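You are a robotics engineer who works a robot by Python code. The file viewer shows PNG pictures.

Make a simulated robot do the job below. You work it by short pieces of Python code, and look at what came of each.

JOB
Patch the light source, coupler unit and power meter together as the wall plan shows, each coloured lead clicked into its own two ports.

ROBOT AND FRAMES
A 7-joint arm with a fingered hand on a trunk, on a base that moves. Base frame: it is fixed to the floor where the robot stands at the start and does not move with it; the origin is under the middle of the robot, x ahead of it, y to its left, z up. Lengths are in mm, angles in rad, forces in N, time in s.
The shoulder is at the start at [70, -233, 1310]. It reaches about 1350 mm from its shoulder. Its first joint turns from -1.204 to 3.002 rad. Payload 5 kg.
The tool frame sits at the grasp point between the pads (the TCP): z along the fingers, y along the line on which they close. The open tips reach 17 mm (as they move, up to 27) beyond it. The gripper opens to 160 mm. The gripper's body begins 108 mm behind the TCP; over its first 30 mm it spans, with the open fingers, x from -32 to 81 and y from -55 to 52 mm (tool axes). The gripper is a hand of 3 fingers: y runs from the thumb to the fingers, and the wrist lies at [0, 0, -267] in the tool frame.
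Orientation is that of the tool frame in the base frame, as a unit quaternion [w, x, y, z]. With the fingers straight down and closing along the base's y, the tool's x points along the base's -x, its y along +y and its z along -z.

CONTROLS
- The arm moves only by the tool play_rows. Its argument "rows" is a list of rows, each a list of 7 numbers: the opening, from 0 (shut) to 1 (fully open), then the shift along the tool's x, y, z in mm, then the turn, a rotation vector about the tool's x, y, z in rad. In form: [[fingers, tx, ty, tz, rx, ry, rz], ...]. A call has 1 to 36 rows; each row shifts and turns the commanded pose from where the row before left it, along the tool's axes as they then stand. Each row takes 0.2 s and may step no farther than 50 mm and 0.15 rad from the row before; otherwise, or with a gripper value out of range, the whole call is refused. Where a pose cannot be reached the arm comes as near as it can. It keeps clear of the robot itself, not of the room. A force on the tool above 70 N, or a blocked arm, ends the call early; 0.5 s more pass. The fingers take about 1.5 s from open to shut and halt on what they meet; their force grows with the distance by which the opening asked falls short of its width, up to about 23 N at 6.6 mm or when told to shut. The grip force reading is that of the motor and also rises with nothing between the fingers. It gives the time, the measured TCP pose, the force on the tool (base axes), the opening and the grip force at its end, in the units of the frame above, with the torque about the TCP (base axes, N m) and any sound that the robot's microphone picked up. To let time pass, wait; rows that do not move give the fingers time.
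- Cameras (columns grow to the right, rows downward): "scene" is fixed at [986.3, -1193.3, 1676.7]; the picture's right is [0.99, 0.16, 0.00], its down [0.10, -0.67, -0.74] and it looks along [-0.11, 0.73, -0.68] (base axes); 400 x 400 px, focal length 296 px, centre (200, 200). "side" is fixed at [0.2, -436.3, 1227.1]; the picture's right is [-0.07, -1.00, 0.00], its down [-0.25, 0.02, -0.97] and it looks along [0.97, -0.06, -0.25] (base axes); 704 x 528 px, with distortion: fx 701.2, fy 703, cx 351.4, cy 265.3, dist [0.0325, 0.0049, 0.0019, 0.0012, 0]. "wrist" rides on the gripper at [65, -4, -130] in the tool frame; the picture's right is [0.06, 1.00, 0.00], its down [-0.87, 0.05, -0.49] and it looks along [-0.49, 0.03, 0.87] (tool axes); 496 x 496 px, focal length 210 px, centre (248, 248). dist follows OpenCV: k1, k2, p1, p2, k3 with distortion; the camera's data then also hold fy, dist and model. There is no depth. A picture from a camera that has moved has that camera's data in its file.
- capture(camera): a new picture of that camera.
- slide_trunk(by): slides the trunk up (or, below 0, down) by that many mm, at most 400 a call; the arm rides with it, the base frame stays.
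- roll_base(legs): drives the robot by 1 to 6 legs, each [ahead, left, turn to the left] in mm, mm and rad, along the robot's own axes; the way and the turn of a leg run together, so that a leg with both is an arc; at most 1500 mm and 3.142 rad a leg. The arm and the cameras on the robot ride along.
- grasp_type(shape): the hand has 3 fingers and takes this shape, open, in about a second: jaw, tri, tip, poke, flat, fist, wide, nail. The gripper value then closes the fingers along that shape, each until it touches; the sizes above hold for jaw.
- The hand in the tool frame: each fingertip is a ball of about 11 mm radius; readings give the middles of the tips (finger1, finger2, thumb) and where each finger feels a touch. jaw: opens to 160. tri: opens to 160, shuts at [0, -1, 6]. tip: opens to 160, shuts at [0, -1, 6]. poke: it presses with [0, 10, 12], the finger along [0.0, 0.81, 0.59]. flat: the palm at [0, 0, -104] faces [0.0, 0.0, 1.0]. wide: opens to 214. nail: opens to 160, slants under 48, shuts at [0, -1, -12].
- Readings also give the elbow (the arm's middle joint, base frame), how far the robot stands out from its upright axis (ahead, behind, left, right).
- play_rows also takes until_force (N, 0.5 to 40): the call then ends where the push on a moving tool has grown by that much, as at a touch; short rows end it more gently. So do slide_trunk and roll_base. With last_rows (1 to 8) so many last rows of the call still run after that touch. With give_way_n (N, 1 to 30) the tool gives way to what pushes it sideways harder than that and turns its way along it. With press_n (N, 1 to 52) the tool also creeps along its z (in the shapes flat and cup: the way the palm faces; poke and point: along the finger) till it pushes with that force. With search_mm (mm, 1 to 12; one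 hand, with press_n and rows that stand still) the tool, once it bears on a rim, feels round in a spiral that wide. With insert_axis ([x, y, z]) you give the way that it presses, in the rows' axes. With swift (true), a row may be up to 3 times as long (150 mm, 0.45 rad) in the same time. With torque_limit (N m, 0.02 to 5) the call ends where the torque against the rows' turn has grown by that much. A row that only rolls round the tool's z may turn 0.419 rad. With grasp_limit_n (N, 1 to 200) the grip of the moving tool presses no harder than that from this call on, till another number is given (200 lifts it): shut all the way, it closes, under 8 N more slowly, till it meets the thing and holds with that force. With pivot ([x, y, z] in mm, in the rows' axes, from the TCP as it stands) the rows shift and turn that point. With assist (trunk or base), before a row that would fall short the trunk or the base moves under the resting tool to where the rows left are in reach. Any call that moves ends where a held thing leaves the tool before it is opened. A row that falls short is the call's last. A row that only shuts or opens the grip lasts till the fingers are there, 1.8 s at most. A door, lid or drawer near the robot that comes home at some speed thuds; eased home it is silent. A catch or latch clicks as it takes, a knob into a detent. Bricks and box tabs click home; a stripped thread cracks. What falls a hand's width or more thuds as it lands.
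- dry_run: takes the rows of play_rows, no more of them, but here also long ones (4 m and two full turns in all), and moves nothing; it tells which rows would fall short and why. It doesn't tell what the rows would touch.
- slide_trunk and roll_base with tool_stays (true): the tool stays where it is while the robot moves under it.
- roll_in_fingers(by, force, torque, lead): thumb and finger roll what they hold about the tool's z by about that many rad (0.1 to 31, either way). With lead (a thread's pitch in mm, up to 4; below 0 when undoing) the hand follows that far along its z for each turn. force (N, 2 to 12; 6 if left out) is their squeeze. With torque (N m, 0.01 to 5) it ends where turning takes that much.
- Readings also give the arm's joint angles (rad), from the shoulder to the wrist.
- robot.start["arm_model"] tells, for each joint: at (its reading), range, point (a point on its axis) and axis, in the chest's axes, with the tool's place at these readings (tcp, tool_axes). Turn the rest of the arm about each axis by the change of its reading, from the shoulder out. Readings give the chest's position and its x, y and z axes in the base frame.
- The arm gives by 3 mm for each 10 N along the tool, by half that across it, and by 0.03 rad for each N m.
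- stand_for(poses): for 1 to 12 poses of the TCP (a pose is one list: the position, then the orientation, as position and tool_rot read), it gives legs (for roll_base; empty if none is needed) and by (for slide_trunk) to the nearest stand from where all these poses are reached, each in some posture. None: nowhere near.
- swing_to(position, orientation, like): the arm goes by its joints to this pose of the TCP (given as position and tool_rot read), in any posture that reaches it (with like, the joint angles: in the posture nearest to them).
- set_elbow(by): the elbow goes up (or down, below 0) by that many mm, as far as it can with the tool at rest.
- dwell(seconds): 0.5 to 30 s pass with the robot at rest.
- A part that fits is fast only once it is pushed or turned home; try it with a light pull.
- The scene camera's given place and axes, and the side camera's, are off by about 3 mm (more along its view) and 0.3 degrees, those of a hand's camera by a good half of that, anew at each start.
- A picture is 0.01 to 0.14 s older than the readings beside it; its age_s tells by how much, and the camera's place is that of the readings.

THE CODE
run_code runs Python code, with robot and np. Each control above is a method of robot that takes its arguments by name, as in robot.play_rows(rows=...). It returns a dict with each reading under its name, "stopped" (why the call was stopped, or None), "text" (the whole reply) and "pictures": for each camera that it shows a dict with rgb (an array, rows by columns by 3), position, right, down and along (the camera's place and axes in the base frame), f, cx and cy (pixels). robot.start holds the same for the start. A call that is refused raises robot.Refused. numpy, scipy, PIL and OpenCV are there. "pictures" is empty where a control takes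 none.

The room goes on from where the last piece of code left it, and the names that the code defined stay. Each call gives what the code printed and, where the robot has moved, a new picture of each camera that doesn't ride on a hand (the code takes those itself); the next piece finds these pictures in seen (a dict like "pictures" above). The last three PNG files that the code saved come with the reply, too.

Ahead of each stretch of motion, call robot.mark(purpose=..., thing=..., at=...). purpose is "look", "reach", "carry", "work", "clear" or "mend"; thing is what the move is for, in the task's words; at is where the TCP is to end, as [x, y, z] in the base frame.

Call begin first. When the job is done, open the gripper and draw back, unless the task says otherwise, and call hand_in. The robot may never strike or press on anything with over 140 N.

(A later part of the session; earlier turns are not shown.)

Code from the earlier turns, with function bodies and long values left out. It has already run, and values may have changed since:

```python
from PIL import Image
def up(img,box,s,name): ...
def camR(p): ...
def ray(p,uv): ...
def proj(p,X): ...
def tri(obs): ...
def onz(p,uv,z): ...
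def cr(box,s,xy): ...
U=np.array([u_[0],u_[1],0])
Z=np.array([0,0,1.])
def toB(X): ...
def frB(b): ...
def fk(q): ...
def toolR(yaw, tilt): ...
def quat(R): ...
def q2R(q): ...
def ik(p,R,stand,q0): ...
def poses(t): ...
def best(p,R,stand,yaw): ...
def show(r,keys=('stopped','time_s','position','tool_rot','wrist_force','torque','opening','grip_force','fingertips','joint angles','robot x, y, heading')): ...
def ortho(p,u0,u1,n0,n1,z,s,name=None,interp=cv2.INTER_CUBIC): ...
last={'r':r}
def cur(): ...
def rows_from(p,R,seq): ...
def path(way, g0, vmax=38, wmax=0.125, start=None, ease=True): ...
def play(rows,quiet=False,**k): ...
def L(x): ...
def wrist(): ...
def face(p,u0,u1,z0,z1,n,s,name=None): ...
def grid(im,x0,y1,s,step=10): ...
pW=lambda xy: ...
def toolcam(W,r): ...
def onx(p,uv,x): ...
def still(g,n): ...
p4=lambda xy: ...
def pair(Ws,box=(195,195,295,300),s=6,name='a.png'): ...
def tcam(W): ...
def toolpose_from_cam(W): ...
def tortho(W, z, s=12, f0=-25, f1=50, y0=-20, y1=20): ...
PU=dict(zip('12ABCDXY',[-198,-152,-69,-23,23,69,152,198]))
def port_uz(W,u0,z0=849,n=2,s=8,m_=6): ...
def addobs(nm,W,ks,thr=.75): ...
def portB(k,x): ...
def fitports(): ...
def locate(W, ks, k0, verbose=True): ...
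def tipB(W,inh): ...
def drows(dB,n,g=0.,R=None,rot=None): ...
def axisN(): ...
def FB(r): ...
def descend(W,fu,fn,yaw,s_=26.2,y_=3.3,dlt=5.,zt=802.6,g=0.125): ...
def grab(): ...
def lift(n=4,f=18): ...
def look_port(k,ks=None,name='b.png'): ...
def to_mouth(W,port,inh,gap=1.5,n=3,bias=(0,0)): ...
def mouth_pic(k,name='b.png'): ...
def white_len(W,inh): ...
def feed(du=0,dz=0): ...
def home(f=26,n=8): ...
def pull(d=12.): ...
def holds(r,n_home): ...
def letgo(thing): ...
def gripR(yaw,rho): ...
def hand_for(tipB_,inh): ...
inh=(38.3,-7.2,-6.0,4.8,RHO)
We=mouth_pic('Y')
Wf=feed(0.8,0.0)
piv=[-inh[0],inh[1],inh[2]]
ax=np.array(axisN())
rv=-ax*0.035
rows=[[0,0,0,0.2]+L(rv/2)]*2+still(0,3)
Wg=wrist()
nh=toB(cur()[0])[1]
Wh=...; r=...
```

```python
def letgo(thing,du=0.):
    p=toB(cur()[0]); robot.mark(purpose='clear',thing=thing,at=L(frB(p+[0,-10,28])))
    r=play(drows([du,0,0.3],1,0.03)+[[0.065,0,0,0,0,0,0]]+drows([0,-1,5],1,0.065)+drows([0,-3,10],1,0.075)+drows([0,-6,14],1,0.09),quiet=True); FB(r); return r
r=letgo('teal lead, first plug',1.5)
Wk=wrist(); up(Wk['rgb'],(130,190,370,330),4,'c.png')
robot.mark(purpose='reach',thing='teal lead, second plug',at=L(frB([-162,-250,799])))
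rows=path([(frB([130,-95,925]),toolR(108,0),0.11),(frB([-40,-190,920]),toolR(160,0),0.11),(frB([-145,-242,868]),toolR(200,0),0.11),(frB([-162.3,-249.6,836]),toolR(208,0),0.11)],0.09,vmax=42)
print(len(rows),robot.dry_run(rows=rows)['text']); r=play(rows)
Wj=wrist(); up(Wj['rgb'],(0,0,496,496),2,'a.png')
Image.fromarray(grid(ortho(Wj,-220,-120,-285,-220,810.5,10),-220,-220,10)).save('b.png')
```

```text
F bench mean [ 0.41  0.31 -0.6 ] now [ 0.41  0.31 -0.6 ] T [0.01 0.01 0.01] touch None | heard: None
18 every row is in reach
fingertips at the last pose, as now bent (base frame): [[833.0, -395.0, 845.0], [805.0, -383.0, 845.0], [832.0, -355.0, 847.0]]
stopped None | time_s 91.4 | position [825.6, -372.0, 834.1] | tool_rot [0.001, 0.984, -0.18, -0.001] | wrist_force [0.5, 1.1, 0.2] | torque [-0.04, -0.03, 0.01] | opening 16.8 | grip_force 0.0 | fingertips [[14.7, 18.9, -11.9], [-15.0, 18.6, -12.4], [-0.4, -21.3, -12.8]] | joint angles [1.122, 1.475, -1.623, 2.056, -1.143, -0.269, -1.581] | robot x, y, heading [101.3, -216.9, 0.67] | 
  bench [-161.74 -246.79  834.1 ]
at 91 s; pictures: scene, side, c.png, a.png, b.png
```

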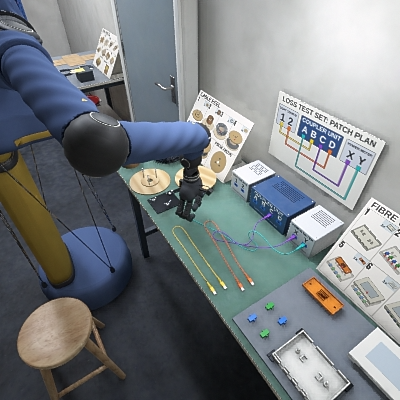

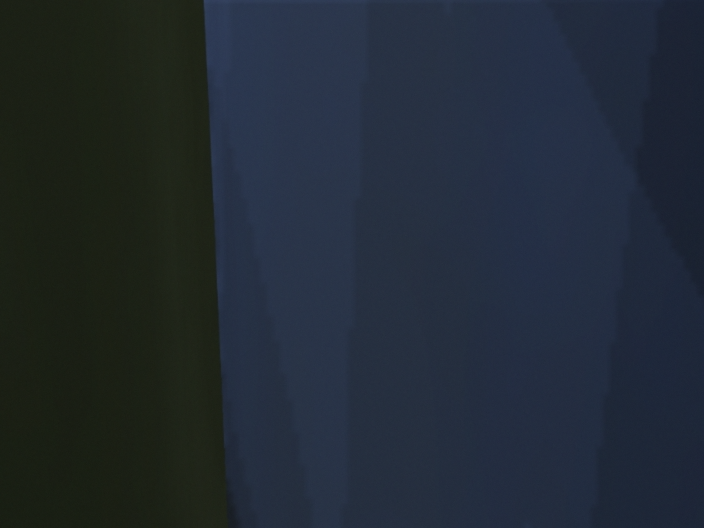

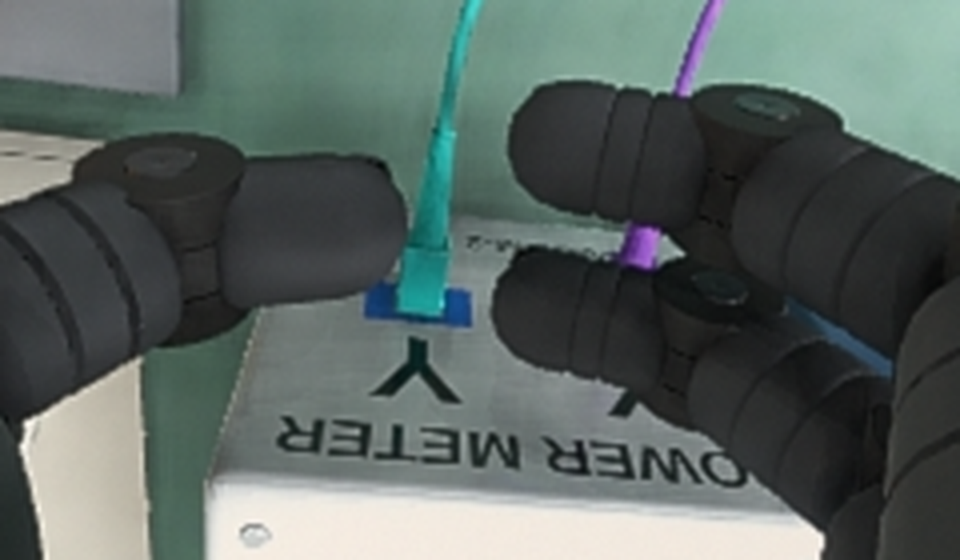

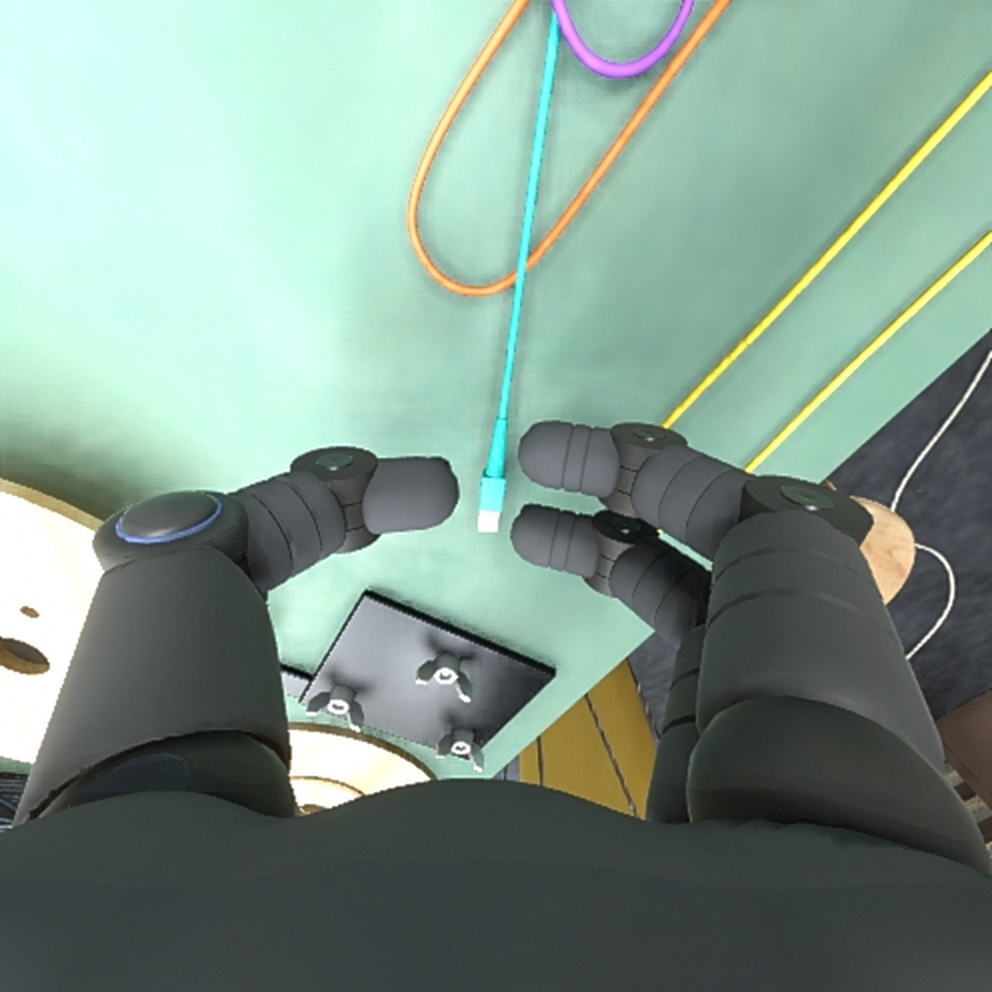

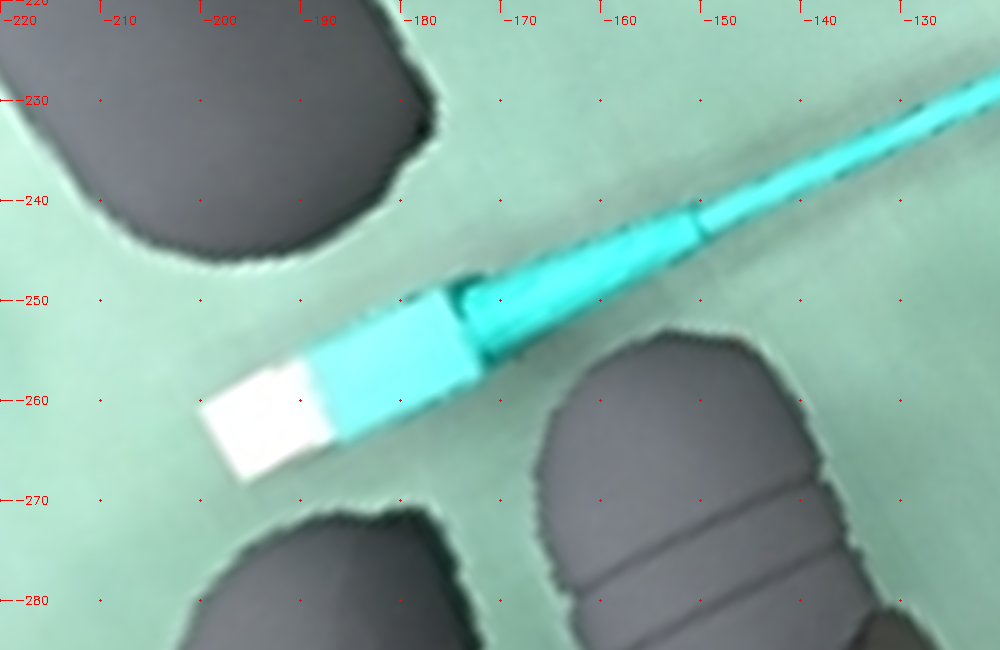

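```python
def descend(W,fu,fn,yaw,s_=26.6,y_=3.5,dlt=5.5,zt=800.6,g=0.11,rho=0.):
    p,R=toolpose_from_cam(W); pr,_=cur()
    d=np.array([np.cos(np.radians(yaw)),np.sin(np.radians(yaw))]); l=np.array([-d[1],d[0]])
    t=np.array([fu,fn])-s_*d+y_*l
    p0=p.copy(); p0[2]=(p[2]+pr[2])/2
    print('descend by',np.r_[t,zt]-toB(p0))
    R1=gripR(yaw+dlt,rho); tgt=frB([t[0],t[1],zt])
    rows=path([(tgt+Z*min(14,(p0[2]-zt)*.4),R1,g),(tgt,R1,g)],last['g'],vmax=14,start=(p0,R))
    r=play(rows,quiet=True); FB(r)
    r=play(still(g,4),press_n=3); FB(r)
    return r
r=descend(Wj,-188.2,-260.0,205.1)
Wa=wrist(); Image.fromarray(tortho(Wa,-11,14)).save('a.png'); print(toB(toolpose_from_cam(Wa)[0]))
```

```text
descend by [ -0.46  -5.69 -33.74]
  F bench mean [-0.7  -0.19  0.3 ] now [-0.7  -0.19  0.3 ] T [ 0.02 -0.03  0.01] touch None | heard: None
stopped None | time_s 93.6 | position [820.6, -375.1, 798.9] | tool_rot [0.001, 0.987, -0.158, 0.0] | wrist_force [-0.2, 0.1, 4.8] | torque [-0.02, 0.05, 0.03] | opening 17.1 | grip_force 0.0 | fingertips [[14.7, 18.9, -11.9], [-15.0, 18.6, -12.4], [-0.4, -21.3, -12.8]] | joint angles [1.07, 1.454, -1.646, 2.025, -1.07, -0.3, -1.655] | robot x, y, heading [101.3, -216.9, 0.67] | 
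  bench [-162.72 -252.59  798.9 ]
  F bench mean [-0.48  0.1   0.82] now [-0.21 -0.08  4.8 ] T [-0.05  0.02  0.03] touch [[14.3, 19.2, -3.2], [-15.4, 18.0, -1.8], [0.7, -20.9, -2.2]] | heard: None
[-163.98 -252.13  799.01]
at 94 s; pictures: scene, side, a.png
```

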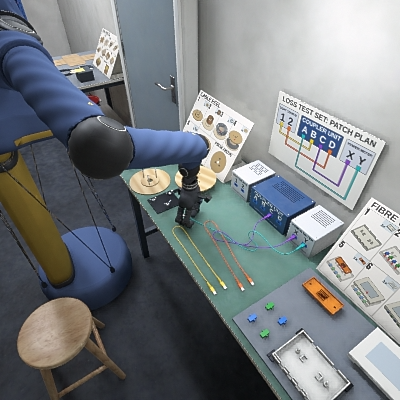

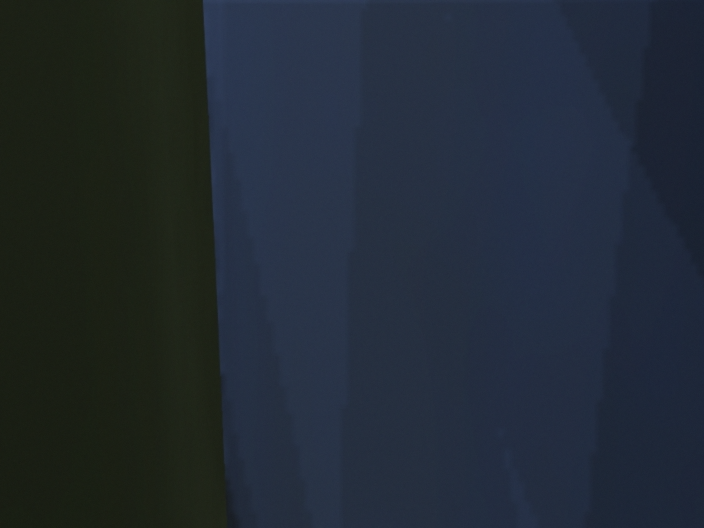

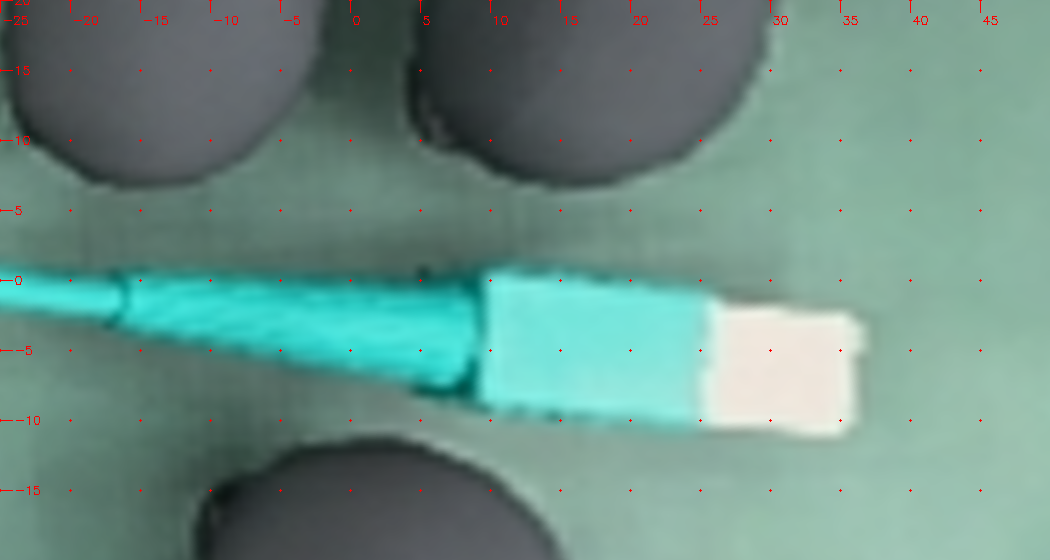

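```python
def grab(back=0.,side=0.):
    g=last['g']; rows=([[g,back,side,0,0,0,0]] if (back or side) else [])+still(0,3)
    r=play(rows,press_n=3,grasp_limit_n=5); FB(r); return r
r=grab(0.7); Wb=wrist()
robot.mark(purpose='carry',thing='teal lead, second plug, to port A',at=L(frB([-72,-38,842.5])))
r=lift(4,23)
Wc=wrist(); Image.fromarray(np.vstack([tortho(Wb,-11,14),tortho(Wc,-11,14)])).save('a.png')
```

```text
stopped None | time_s 94.9 | position [821.4, -376.8, 798.3] | tool_rot [0.001, 0.987, -0.158, 0.0] | wrist_force [-0.7, 1.1, 2.4] | torque [-0.01, 0.03, 0.0] | opening 2.7 | grip_force 5.5 | fingertips [[15.0, 10.1, -11.6], [-14.4, 10.1, -12.0], [0.0, -15.3, -13.0]] | joint angles [1.07, 1.456, -1.646, 2.025, -1.07, -0.298, -1.656] | robot x, y, heading [101.3, -216.9, 0.67] | 
  bench [-160.92 -253.11  798.3 ]
  F bench mean [-0.01 -0.45  3.4 ] now [-1.29  0.2   2.4 ] T [-0.03  0.01  0.  ] touch [[15.1, 5.4, -4.2], [-15.9, 5.5, -5.0], [-2.4, -5.9, -7.9]] | heard: None
stopped None | time_s 96.3 | position [821.8, -374.9, 829.9] | tool_rot [0.0, 0.987, -0.158, 0.001] | wrist_force [0.3, -0.2, 0.4] | torque [-0.01, 0.02, 0.01] | opening 0.0 | grip_force 13.1 | fingertips [[15.8, 9.3, -11.4], [-14.4, 10.1, -12.0], [0.0, -12.2, -12.7]] | joint angles [1.096, 1.48, -1.609, 2.065, -1.131, -0.279, -1.628] | robot x, y, heading [101.3, -216.9, 0.67] | 
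  bench [-162.08 -251.55  829.9 ]
  F bench mean [0.35 0.09 0.4 ] now [0.35 0.09 0.4 ] T [-0.02  0.01  0.01] touch [[14.1, 0.1, -2.8], [-13.3, 1.6, -5.6], [-3.5, -3.7, -4.7]] | heard: None
at 96 s; pictures: scene, side, a.png
```

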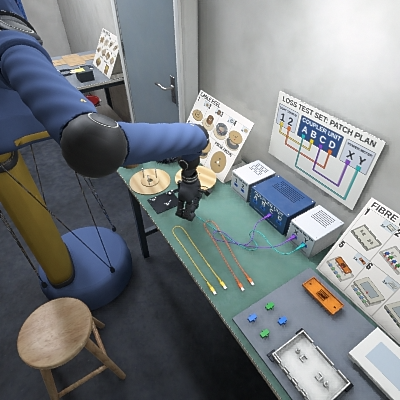

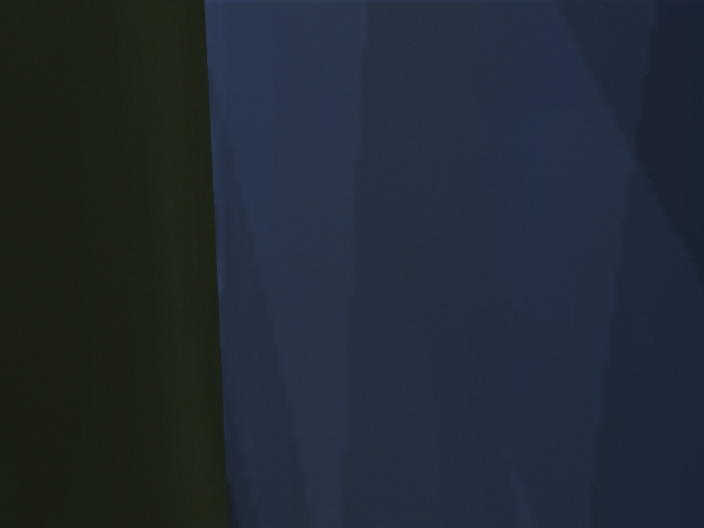

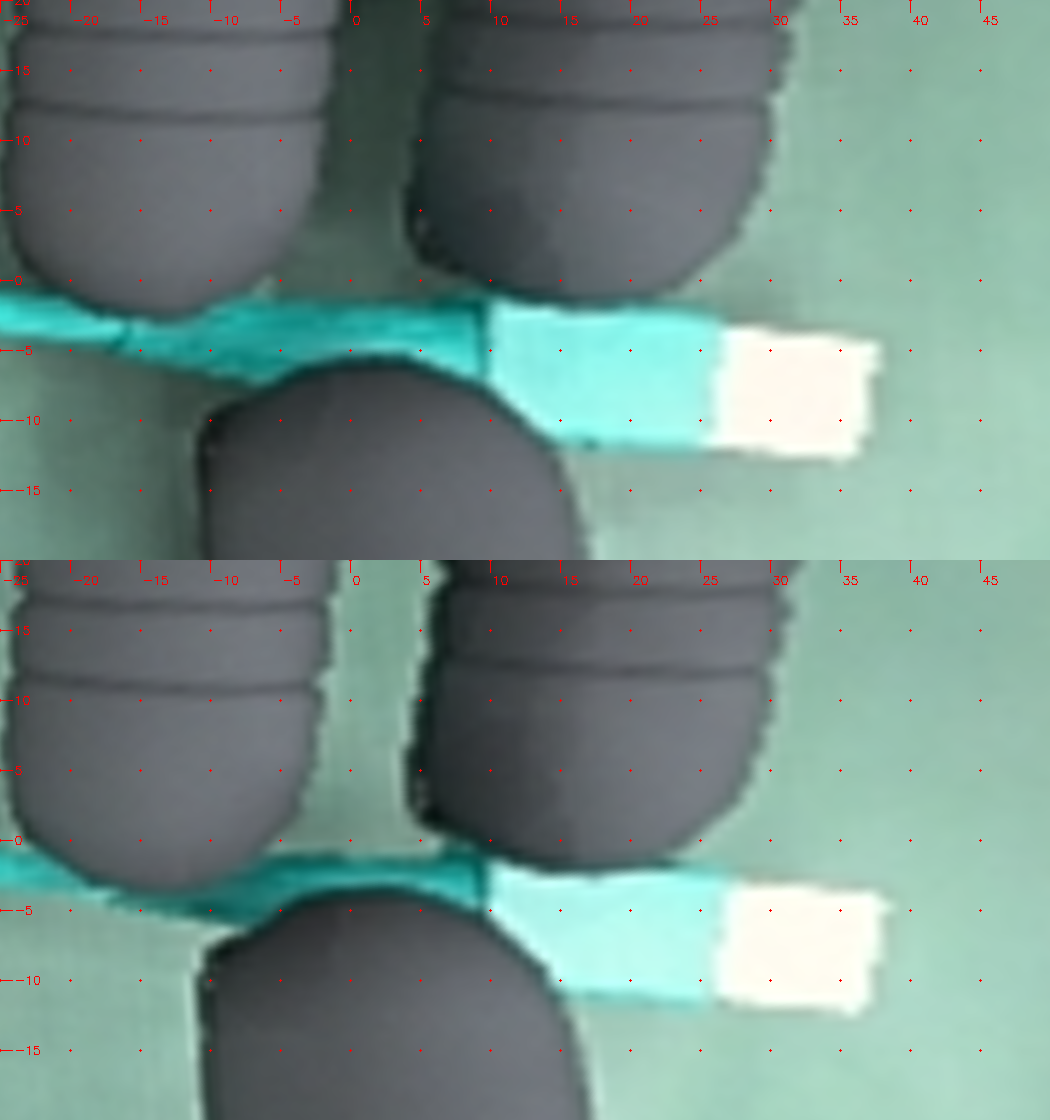

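```python
inh=(38.0,-7.2,-6.2,4.8,0)
p,R=hand_for([-67.7,2.5-15,848.4],inh); print(toB(p))
rows=path([(frB([-140,-185,868]),gripR(160,0),0),(frB([-88,-105,862]),gripR(112,0),0),(frB([-73,-72,845]),gripR(96,0),0),(p,R,0)],0,vmax=28,wmax=.13)
print(len(rows),robot.dry_run(rows=rows)['text'])
r=play(rows); FB(r)
Wd=look_port('A','2AB'); up(Wd['rgb'],(0,0,496,496),2,'a.png')
```

```text
[-71.69 -50.97 842.2 ]
18 every row is in reach
fingertips at the last pose, as now bent (base frame): [[1014.0, -315.0, 854.0], [1034.0, -293.0, 854.0], [1040.0, -319.0, 855.0]]
stopped None | time_s 100.5 | position [1031.3, -311.1, 842.6] | tool_rot [0.001, -0.394, 0.919, 0.001] | wrist_force [0.4, 0.5, 0.1] | torque [0.0, -0.01, 0.01] | opening 0.0 | grip_force 23.2 | fingertips [[14.9, 8.0, -12.4], [-14.4, 10.1, -12.0], [0.4, -11.8, -13.6]] | joint angles [1.169, 1.241, -1.482, 1.559, -1.271, -0.131, 0.152] | robot x, y, heading [101.3, -216.9, 0.67] | 
  bench [-71.35 -52.23 842.6 ]
  F bench mean [-0.11  0.63  0.1 ] now [-0.11  0.63  0.1 ] T [ 0.01 -0.01  0.01] touch [[12.8, 1.3, -2.8], [-11.8, 1.6, -5.0], [-3.8, -4.1, -4.9]] | heard: None
port at n=2.5 [-69.45 848.25   0.96]
  2 -156.45 843.0 0.28
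  A -69.32 849.25 0.96
  B -23.95 849.38 0.95
  port A [-69.4    3.   847.75] sd [0.1  0.4  0.41] res [ 0.11  0.38 -0.1  -0.42  0.5 ]
tip (array([-70.19, -12.42, 848.51]), array([90.38,  0.23]))
at 101 s; pictures: scene, side, b.png, a.png
```

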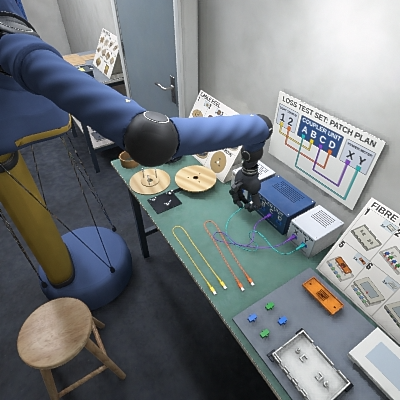

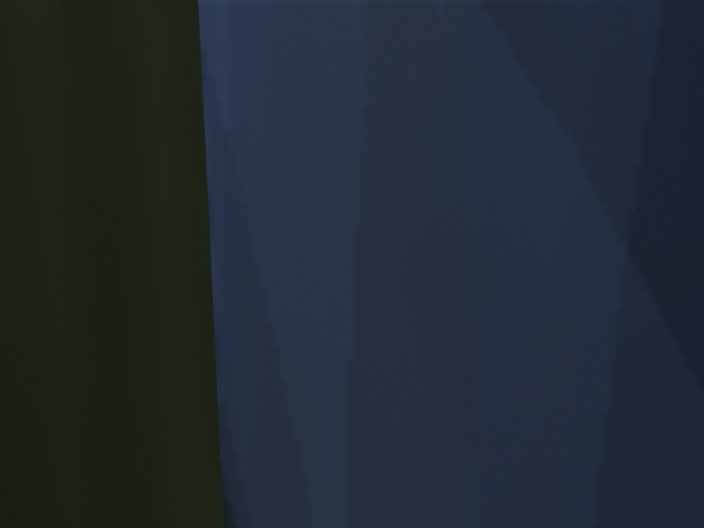

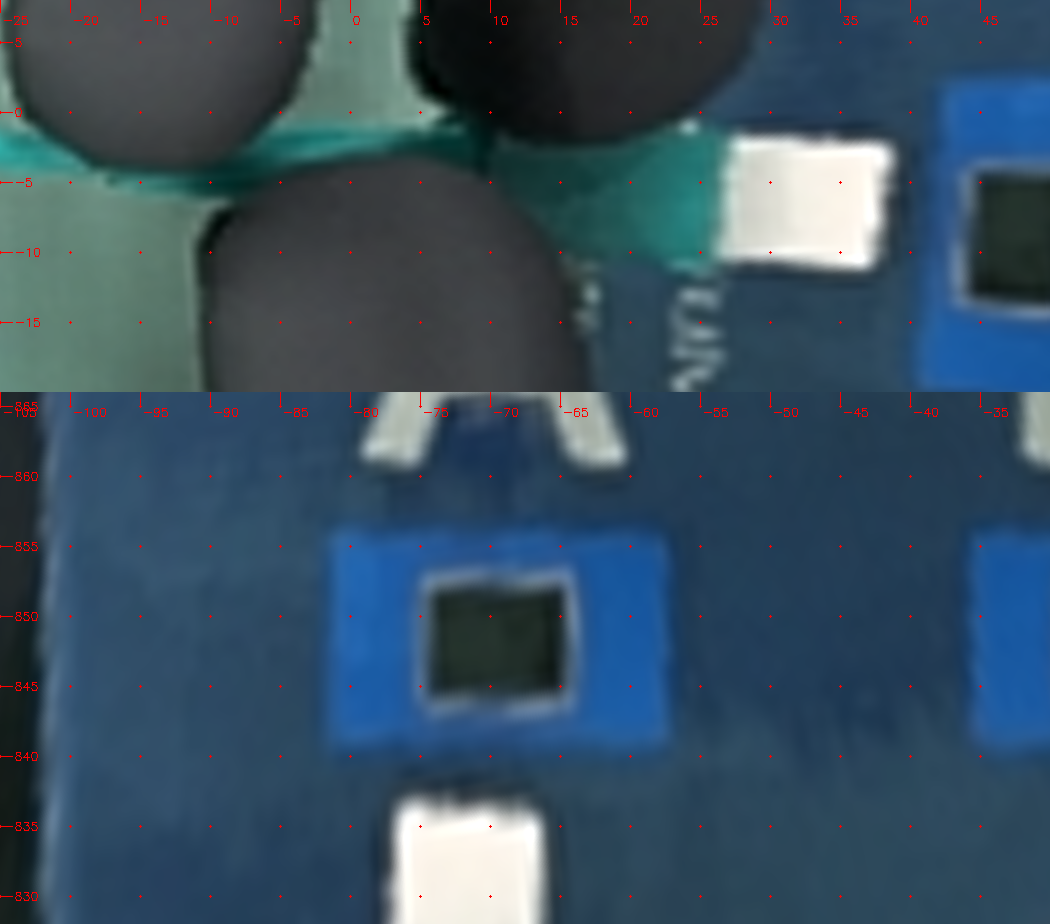

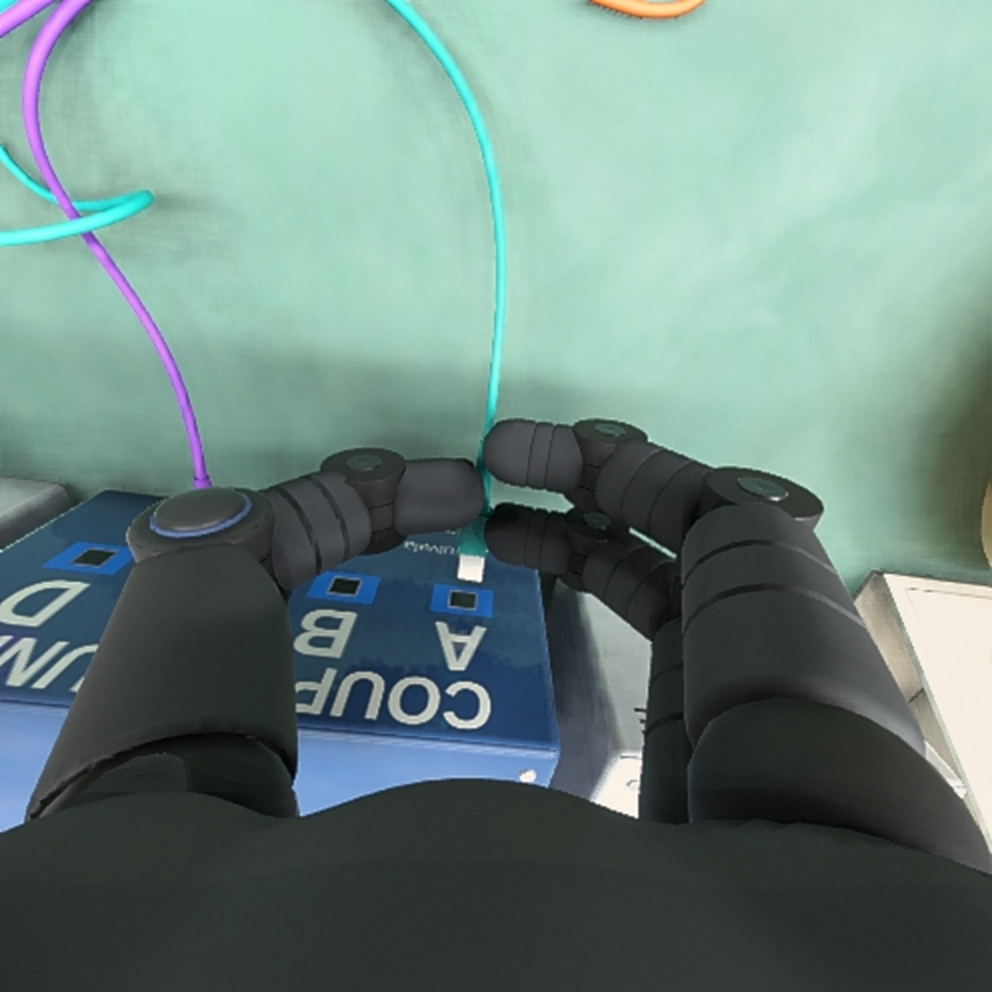

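```python
inh=(38.3,-6.7,-6.2,4.2,0.03)
r=to_mouth(Wd,(-69.4,2.8,848.0),inh,bias=(0.7,0))
We=mouth_pic('A')
```

```text
move [ 1.54 13.51 -0.55] turn [-1.31 -1.03 -0.98]
stopped None | time_s 102.1 | position [1042.8, -302.7, 842.0] | tool_rot [0.002, -0.388, 0.921, -0.012] | wrist_force [-0.1, -1.1, -0.4] | torque [-0.02, 0.0, -0.03] | opening 0.0 | grip_force 23.0 | fingertips [[14.9, 8.0, -12.4], [-14.4, 10.1, -12.0], [0.4, -11.8, -13.6]] | joint angles [1.178, 1.215, -1.48, 1.529, -1.292, -0.15, 0.166] | robot x, y, heading [101.3, -216.9, 0.67] | 
  bench [-70.04 -38.05 842.  ]
  F bench mean [ 0.76 -0.8  -0.4 ] now [ 0.76 -0.8  -0.4 ] T [-0.01 -0.01 -0.03] touch [[13.4, 1.3, -3.0], [-12.5, 2.1, -5.3], [-3.3, -4.5, -5.0]] | heard: None
tip (array([-66.02,   0.19, 847.67]), array([90.06, -0.2 ]))
at 102 s; pictures: scene, side, b.png
```

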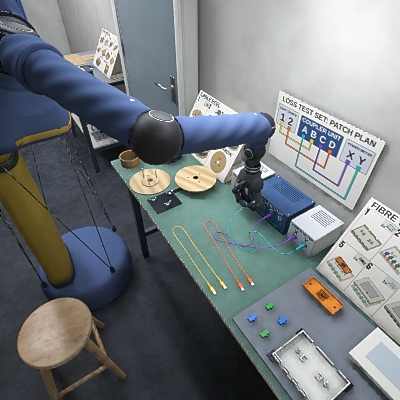

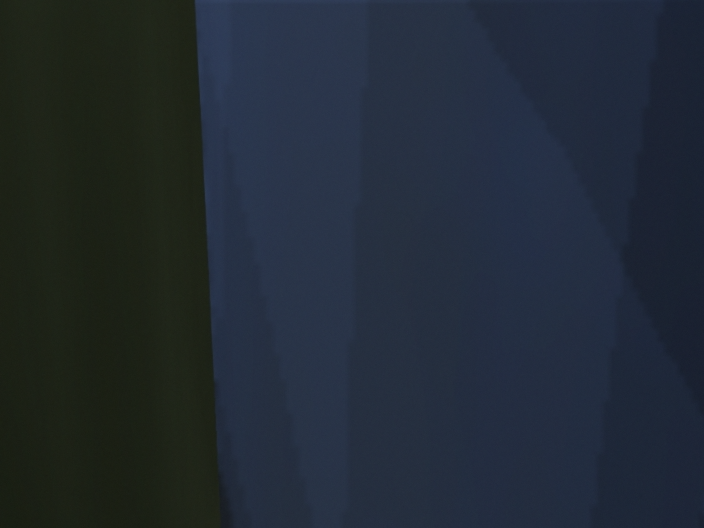

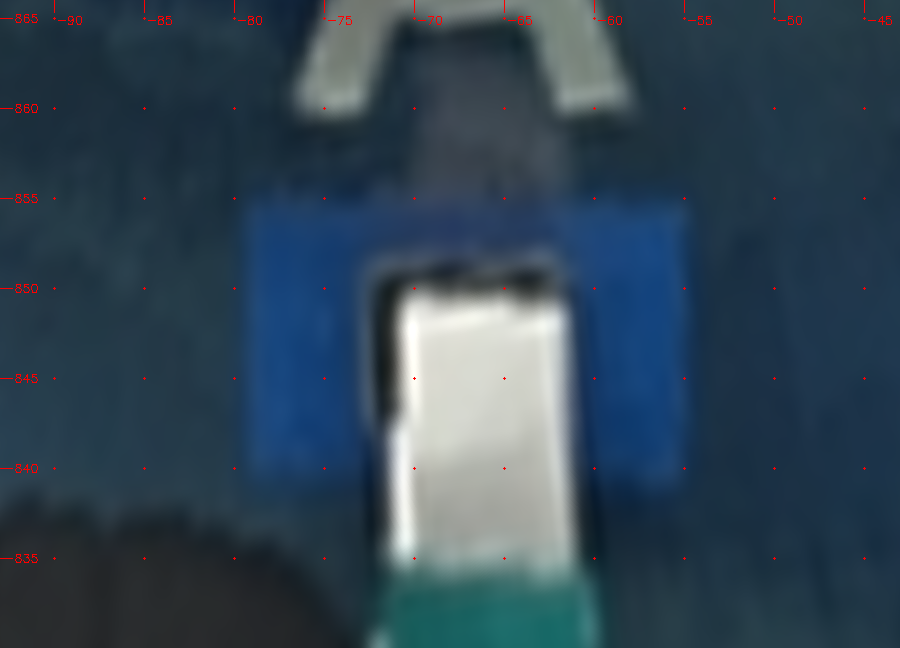

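```python
def insert(du,dz,thing,k):
    robot.mark(purpose='work',thing=thing,at=L(frB([PU[k]-2,-24,843])))
    r=play(drows([du,0.8,dz],1)+drows([0,7.5,0],4),quiet=True); FB(r)
    Wf=wrist(); wl=white_len(Wf,inh); print('white',np.round(wl,1)); Ws=[Wf]; ok=False
    if wl[0]<9.2 and abs(np.array(r['wrist_force'])@U)<5 and abs(r['wrist_force'][2])<5:
        r=home(26,8); Ws.append(wrist()); nh=toB(cur()[0])[1]
        if r.get('heard'):
            r,Wh=pull(12.3); Ws.append(Wh); ok=holds(r,nh); print('holds',ok)
    pair(Ws,box=(200,205,290,325),s=5)
    return ok
ok=insert(-0.9,0,'teal lead, second plug, into port A','A')
```

```text
F bench mean [-0.59 -7.48  0.1 ] now [-0.59 -7.48  0.1 ] T [0.03 0.   0.03] touch [[14.2, 1.0, -4.4], [-13.3, 1.8, -5.7], [-3.0, -3.8, -4.5]] | heard: None
white [  6.9 172.   27.   33.8]
stopped None | time_s 105.3 | position [1053.6, -293.1, 841.2] | tool_rot [0.002, -0.387, 0.922, -0.014] | wrist_force [-19.7, -16.2, 2.4] | torque [0.09, -0.12, -0.05] | opening 0.0 | grip_force 23.0 | fingertips [[14.9, 8.0, -12.4], [-14.4, 10.1, -12.0], [0.5, -12.1, -13.8]] | joint angles [1.183, 1.182, -1.477, 1.487, -1.302, -0.155, 0.159] | robot x, y, heading [101.2, -217.0, 0.67] | 
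  bench [-70.09 -23.6  841.2 ]
  F bench mean [ -0.77 -17.67   1.01] now [ -0.88 -25.49   2.4 ] T [ 0.15 -0.01 -0.05] touch [[14.0, 1.5, -3.6], [-13.2, 2.8, -6.5], [-2.1, -3.6, -4.5]] | heard: snap
stopped None | time_s 106.6 | position [1052.6, -293.5, 842.3] | tool_rot [0.003, -0.386, 0.922, -0.015] | wrist_force [6.6, 4.6, -1.7] | torque [-0.08, 0.1, -0.04] | opening 0.0 | grip_force 22.8 | fingertips [[14.9, 8.0, -12.4], [-14.4, 10.1, -12.0], [-0.1, -12.3, -13.1]] | joint angles [1.182, 1.192, -1.471, 1.503, -1.304, -0.157, 0.166] | robot x, y, heading [101.5, -216.8, 0.672] | 
  bench [-70.46 -24.62 842.3 ]
  F bench mean [ 0.84  6.87 -0.77] now [ 0.92  7.99 -1.7 ] T [-0.13  0.01 -0.04] touch [[12.5, 0.9, -3.5], [-13.2, 2.3, -5.7], [-3.5, -4.8, -3.6]] | heard: None
holds True
at 107 s; pictures: scene, side, a.png
```

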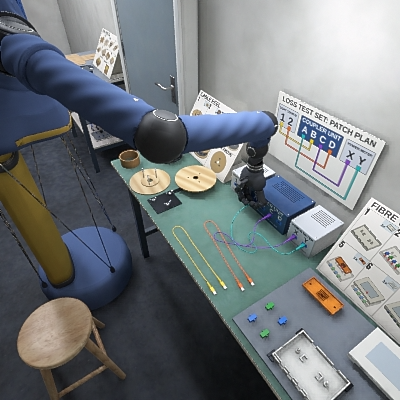

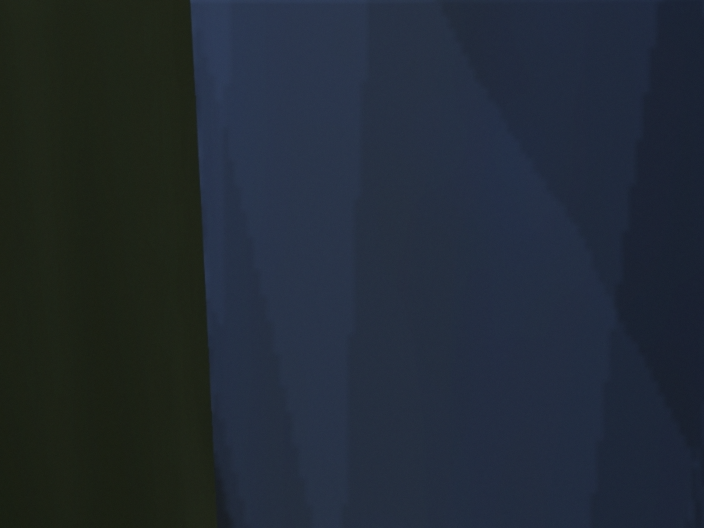

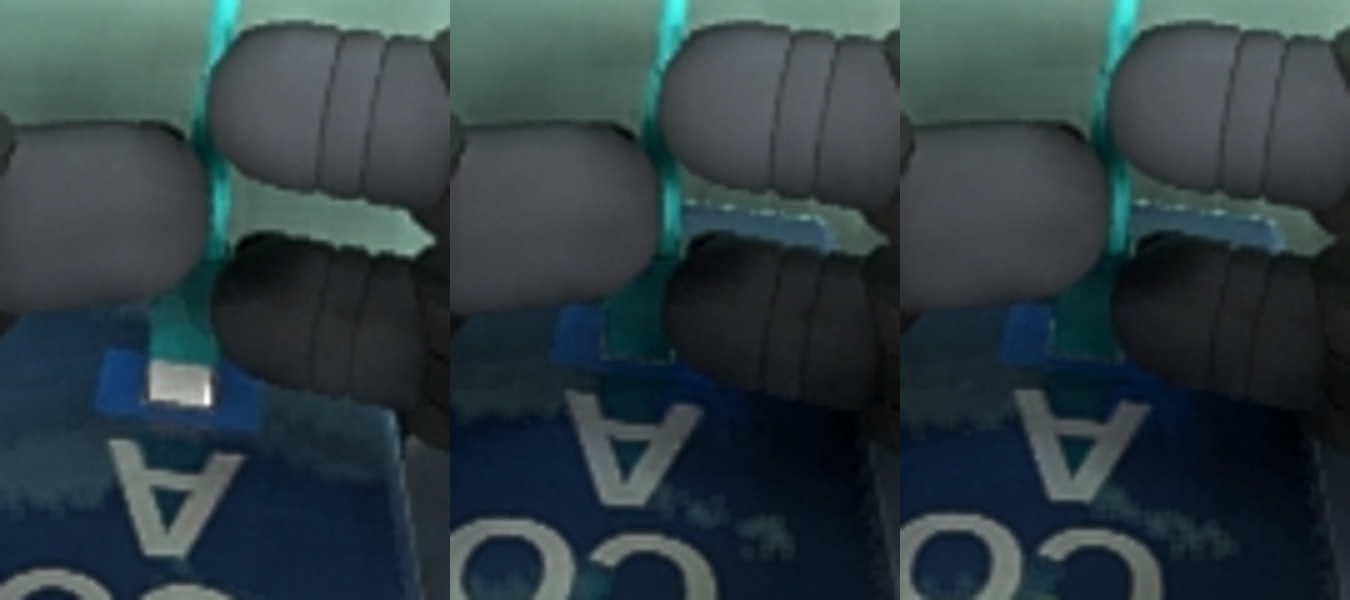

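```python
r=letgo('teal lead, second plug',0.3)
robot.mark(purpose='reach',thing='orange lead, first plug',at=L(frB([168,-227,799])))
rows=path([(frB([-20,-95,915]),toolR(72,0),0.095),(frB([120,-200,885]),gripR(18,.02),0.095),(frB([168.3,-227.2,836]),gripR(2,.03),0.095)],0.09,vmax=42)
print(len(rows),robot.dry_run(rows=rows)['text']); r=play(rows)
Wj=wrist(); up(Wj['rgb'],(0,0,496,496),2,'a.png')
Image.fromarray(grid(ortho(Wj,125,225,-265,-200,810.5,10),125,-200,10)).save('b.png')
```

```text
F bench mean [0.76 0.26 0.7 ] now [0.76 0.26 0.7 ] T [-0.02  0.03  0.02] touch None | heard: None
14 every row is in reach
fingertips at the last pose, as now bent (base frame): [[1061.0, -582.0, 847.0], [1082.0, -603.0, 847.0], [1045.0, -617.0, 849.0]]
stopped None | time_s 113.3 | position [1058.7, -604.0, 835.7] | tool_rot [-0.007, 0.396, 0.918, -0.011] | wrist_force [0.5, 1.0, 0.0] | torque [-0.03, 0.01, -0.03] | opening 15.1 | grip_force 0.0 | fingertips [[14.6, 18.1, -11.6], [-14.9, 17.3, -11.8], [0.7, -20.2, -12.2]] | joint angles [0.979, 1.496, -1.41, 1.356, -1.169, 0.038, 1.349] | robot x, y, heading [101.3, -216.9, 0.67] | 
  bench [ 166.44 -225.43  835.7 ]
at 113 s; pictures: scene, side, a.png, b.png
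```

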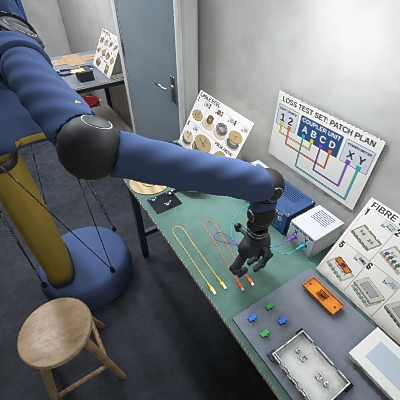

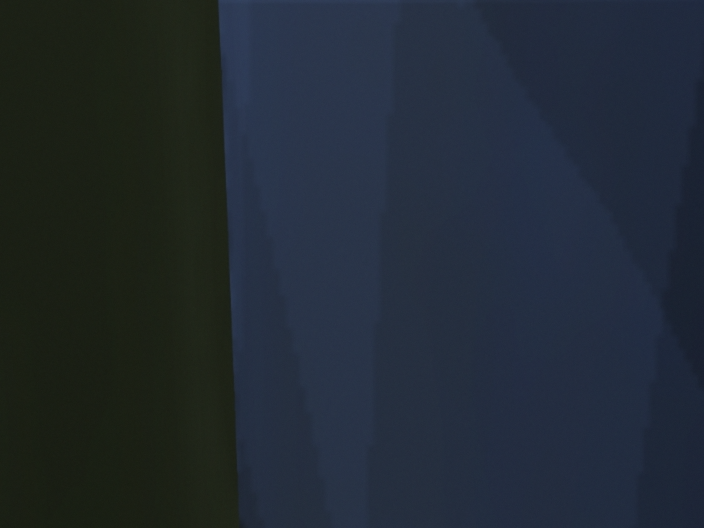

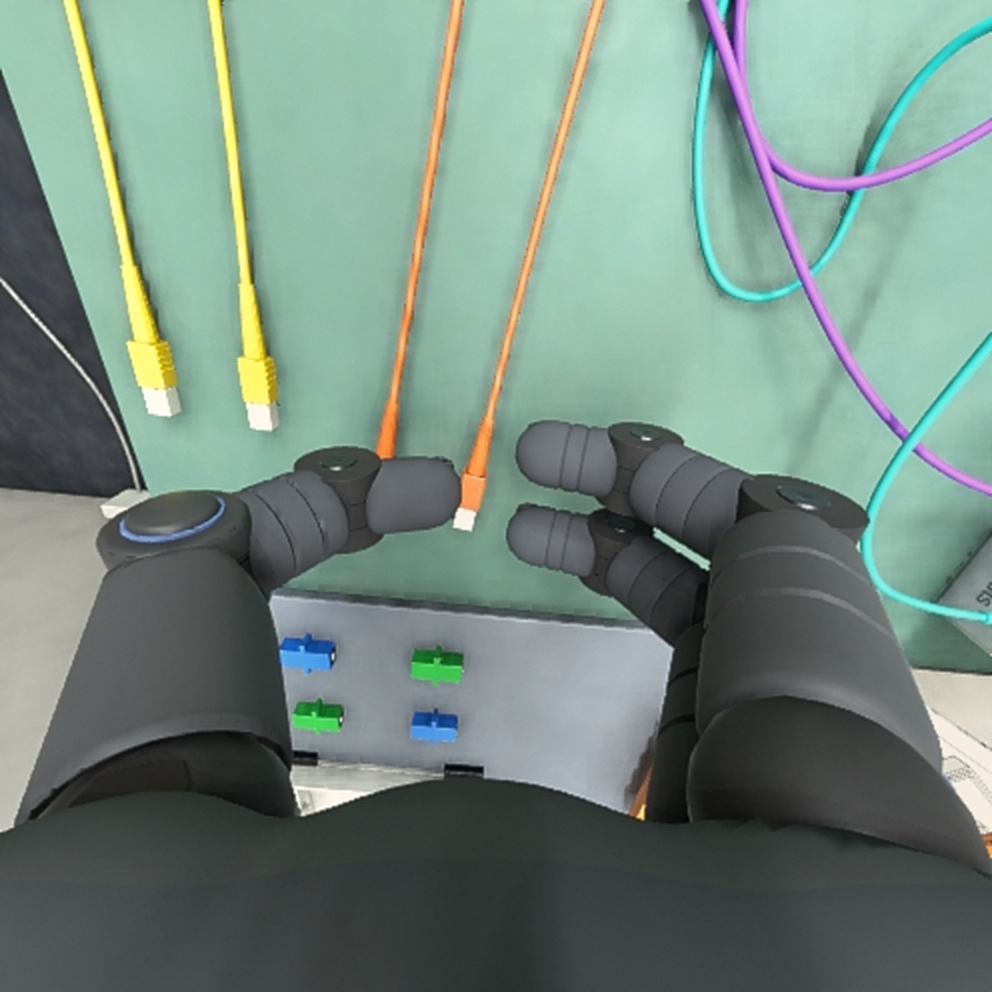

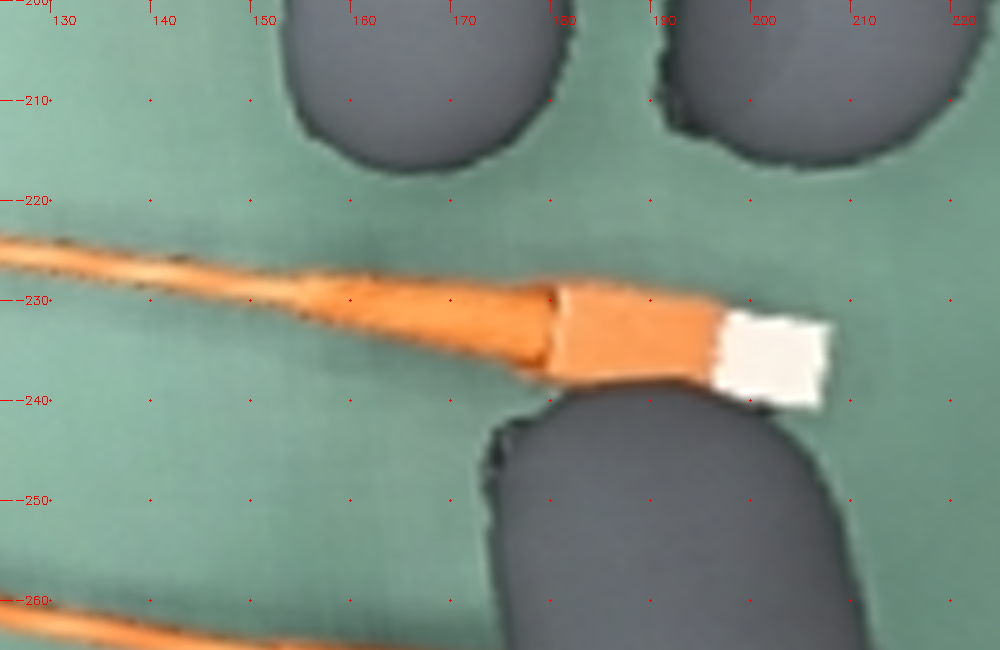

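```python
r=descend(Wj,196.8,-235.0,-7.7,s_=27.0,y_=2.6,g=0.092,rho=0.03,zt=801)
Wa=wrist(); Image.fromarray(tortho(Wa,-11,14)).save('a.png'); print(toB(toolpose_from_cam(Wa)[0]))
```

```text
descend by [  3.49  -3.43 -34.57]
  F bench mean [-0.36  0.05 -0.3 ] now [-0.36  0.05 -0.3 ] T [-0.04  0.   -0.01] touch None | heard: None
stopped None | time_s 115.5 | position [1058.2, -610.6, 798.8] | tool_rot [-0.002, 0.429, 0.903, -0.013] | wrist_force [0.5, 1.0, 2.9] | torque [0.01, 0.0, 0.0] | opening 15.1 | grip_force 0.0 | fingertips [[14.6, 18.1, -11.6], [-14.9, 17.3, -11.8], [-0.1, -20.3, -14.5]] | joint angles [0.929, 1.473, -1.424, 1.325, -1.098, 0.042, 1.415] | robot x, y, heading [101.3, -216.9, 0.67] | 
  bench [ 171.06 -230.17  798.8 ]
  F bench mean [-0.05  0.15  0.38] now [-0.42  1.04  2.9 ] T [0.01 0.01 0.  ] touch [[15.1, 19.1, -1.0], [-16.0, 18.4, -0.3], [-0.7, -38.3, -6.4]] | heard: None
[ 169.23 -231.12  798.8 ]
at 116 s; pictures: scene, side, a.png
```

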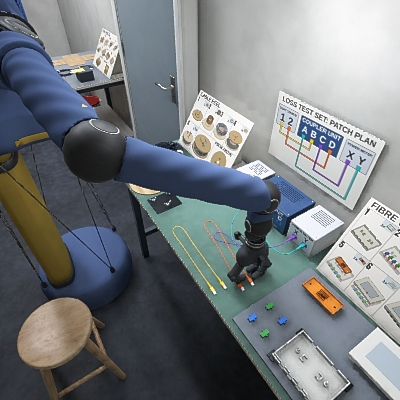

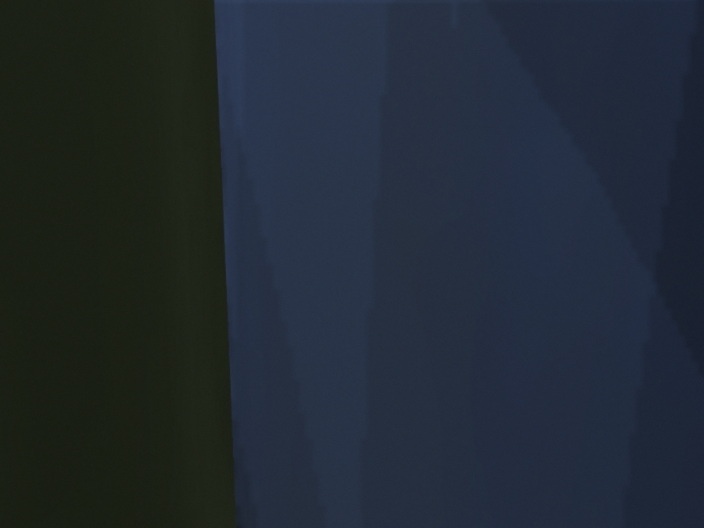

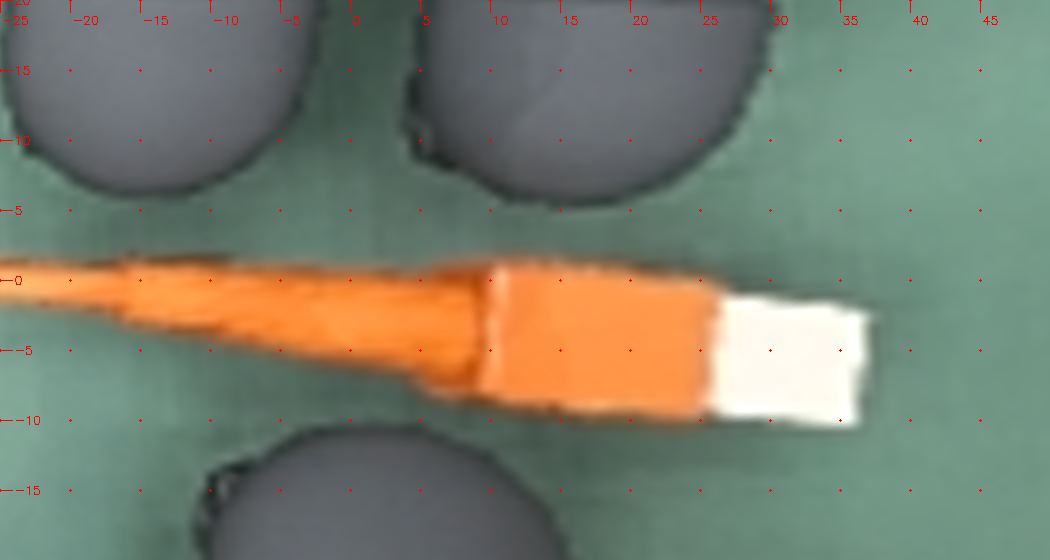

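```python
r=grab(); Wb=wrist()
robot.mark(purpose='carry',thing='orange lead, first plug, to port 2',at=L(frB([-154,-38,842.5])))
r=lift(4,23)
Wc=wrist(); Image.fromarray(np.vstack([tortho(Wb,-11,14),tortho(Wc,-11,14)])).save('a.png')
```

```text
stopped None | time_s 117.2 | position [1057.9, -610.8, 798.6] | tool_rot [-0.002, 0.429, 0.903, -0.013] | wrist_force [-0.3, -0.7, 1.7] | torque [-0.02, 0.04, -0.01] | opening 0.6 | grip_force 4.2 | fingertips [[14.8, 9.8, -11.9], [-14.4, 9.1, -11.5], [-0.2, -13.0, -12.8]] | joint angles [0.929, 1.471, -1.424, 1.325, -1.1, 0.04, 1.415] | robot x, y, heading [101.3, -216.9, 0.67] | 
  bench [ 171.01 -230.53  798.6 ]
  F bench mean [-0.02 -0.24  2.25] now [ 0.33 -0.69  1.7 ] T [-0.04  0.01 -0.01] touch [[14.0, 2.2, -3.2], [-13.8, 1.7, -7.6], [-4.1, -5.4, -4.5]] | heard: None
stopped None | time_s 118.6 | position [1058.7, -609.1, 830.2] | tool_rot [-0.002, 0.429, 0.903, -0.013] | wrist_force [0.1, 0.7, 0.2] | torque [-0.01, -0.01, -0.02] | opening 0.0 | grip_force 20.5 | fingertips [[14.7, 9.6, -12.3], [-14.4, 9.1, -11.5], [-0.2, -13.0, -12.8]] | joint angles [0.953, 1.497, -1.395, 1.354, -1.152, 0.033, 1.419] | robot x, y, heading [101.3, -216.9, 0.67] | 
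  bench [ 170.27 -228.81  830.2 ]
  F bench mean [-0.46  0.54  0.2 ] now [-0.46  0.54  0.2 ] T [ 0.   -0.01 -0.02] touch [[13.5, 1.5, -3.1], [-13.5, 2.2, -5.4], [-3.7, -5.1, -4.6]] | heard: None
at 119 s; pictures: scene, side, a.png
```

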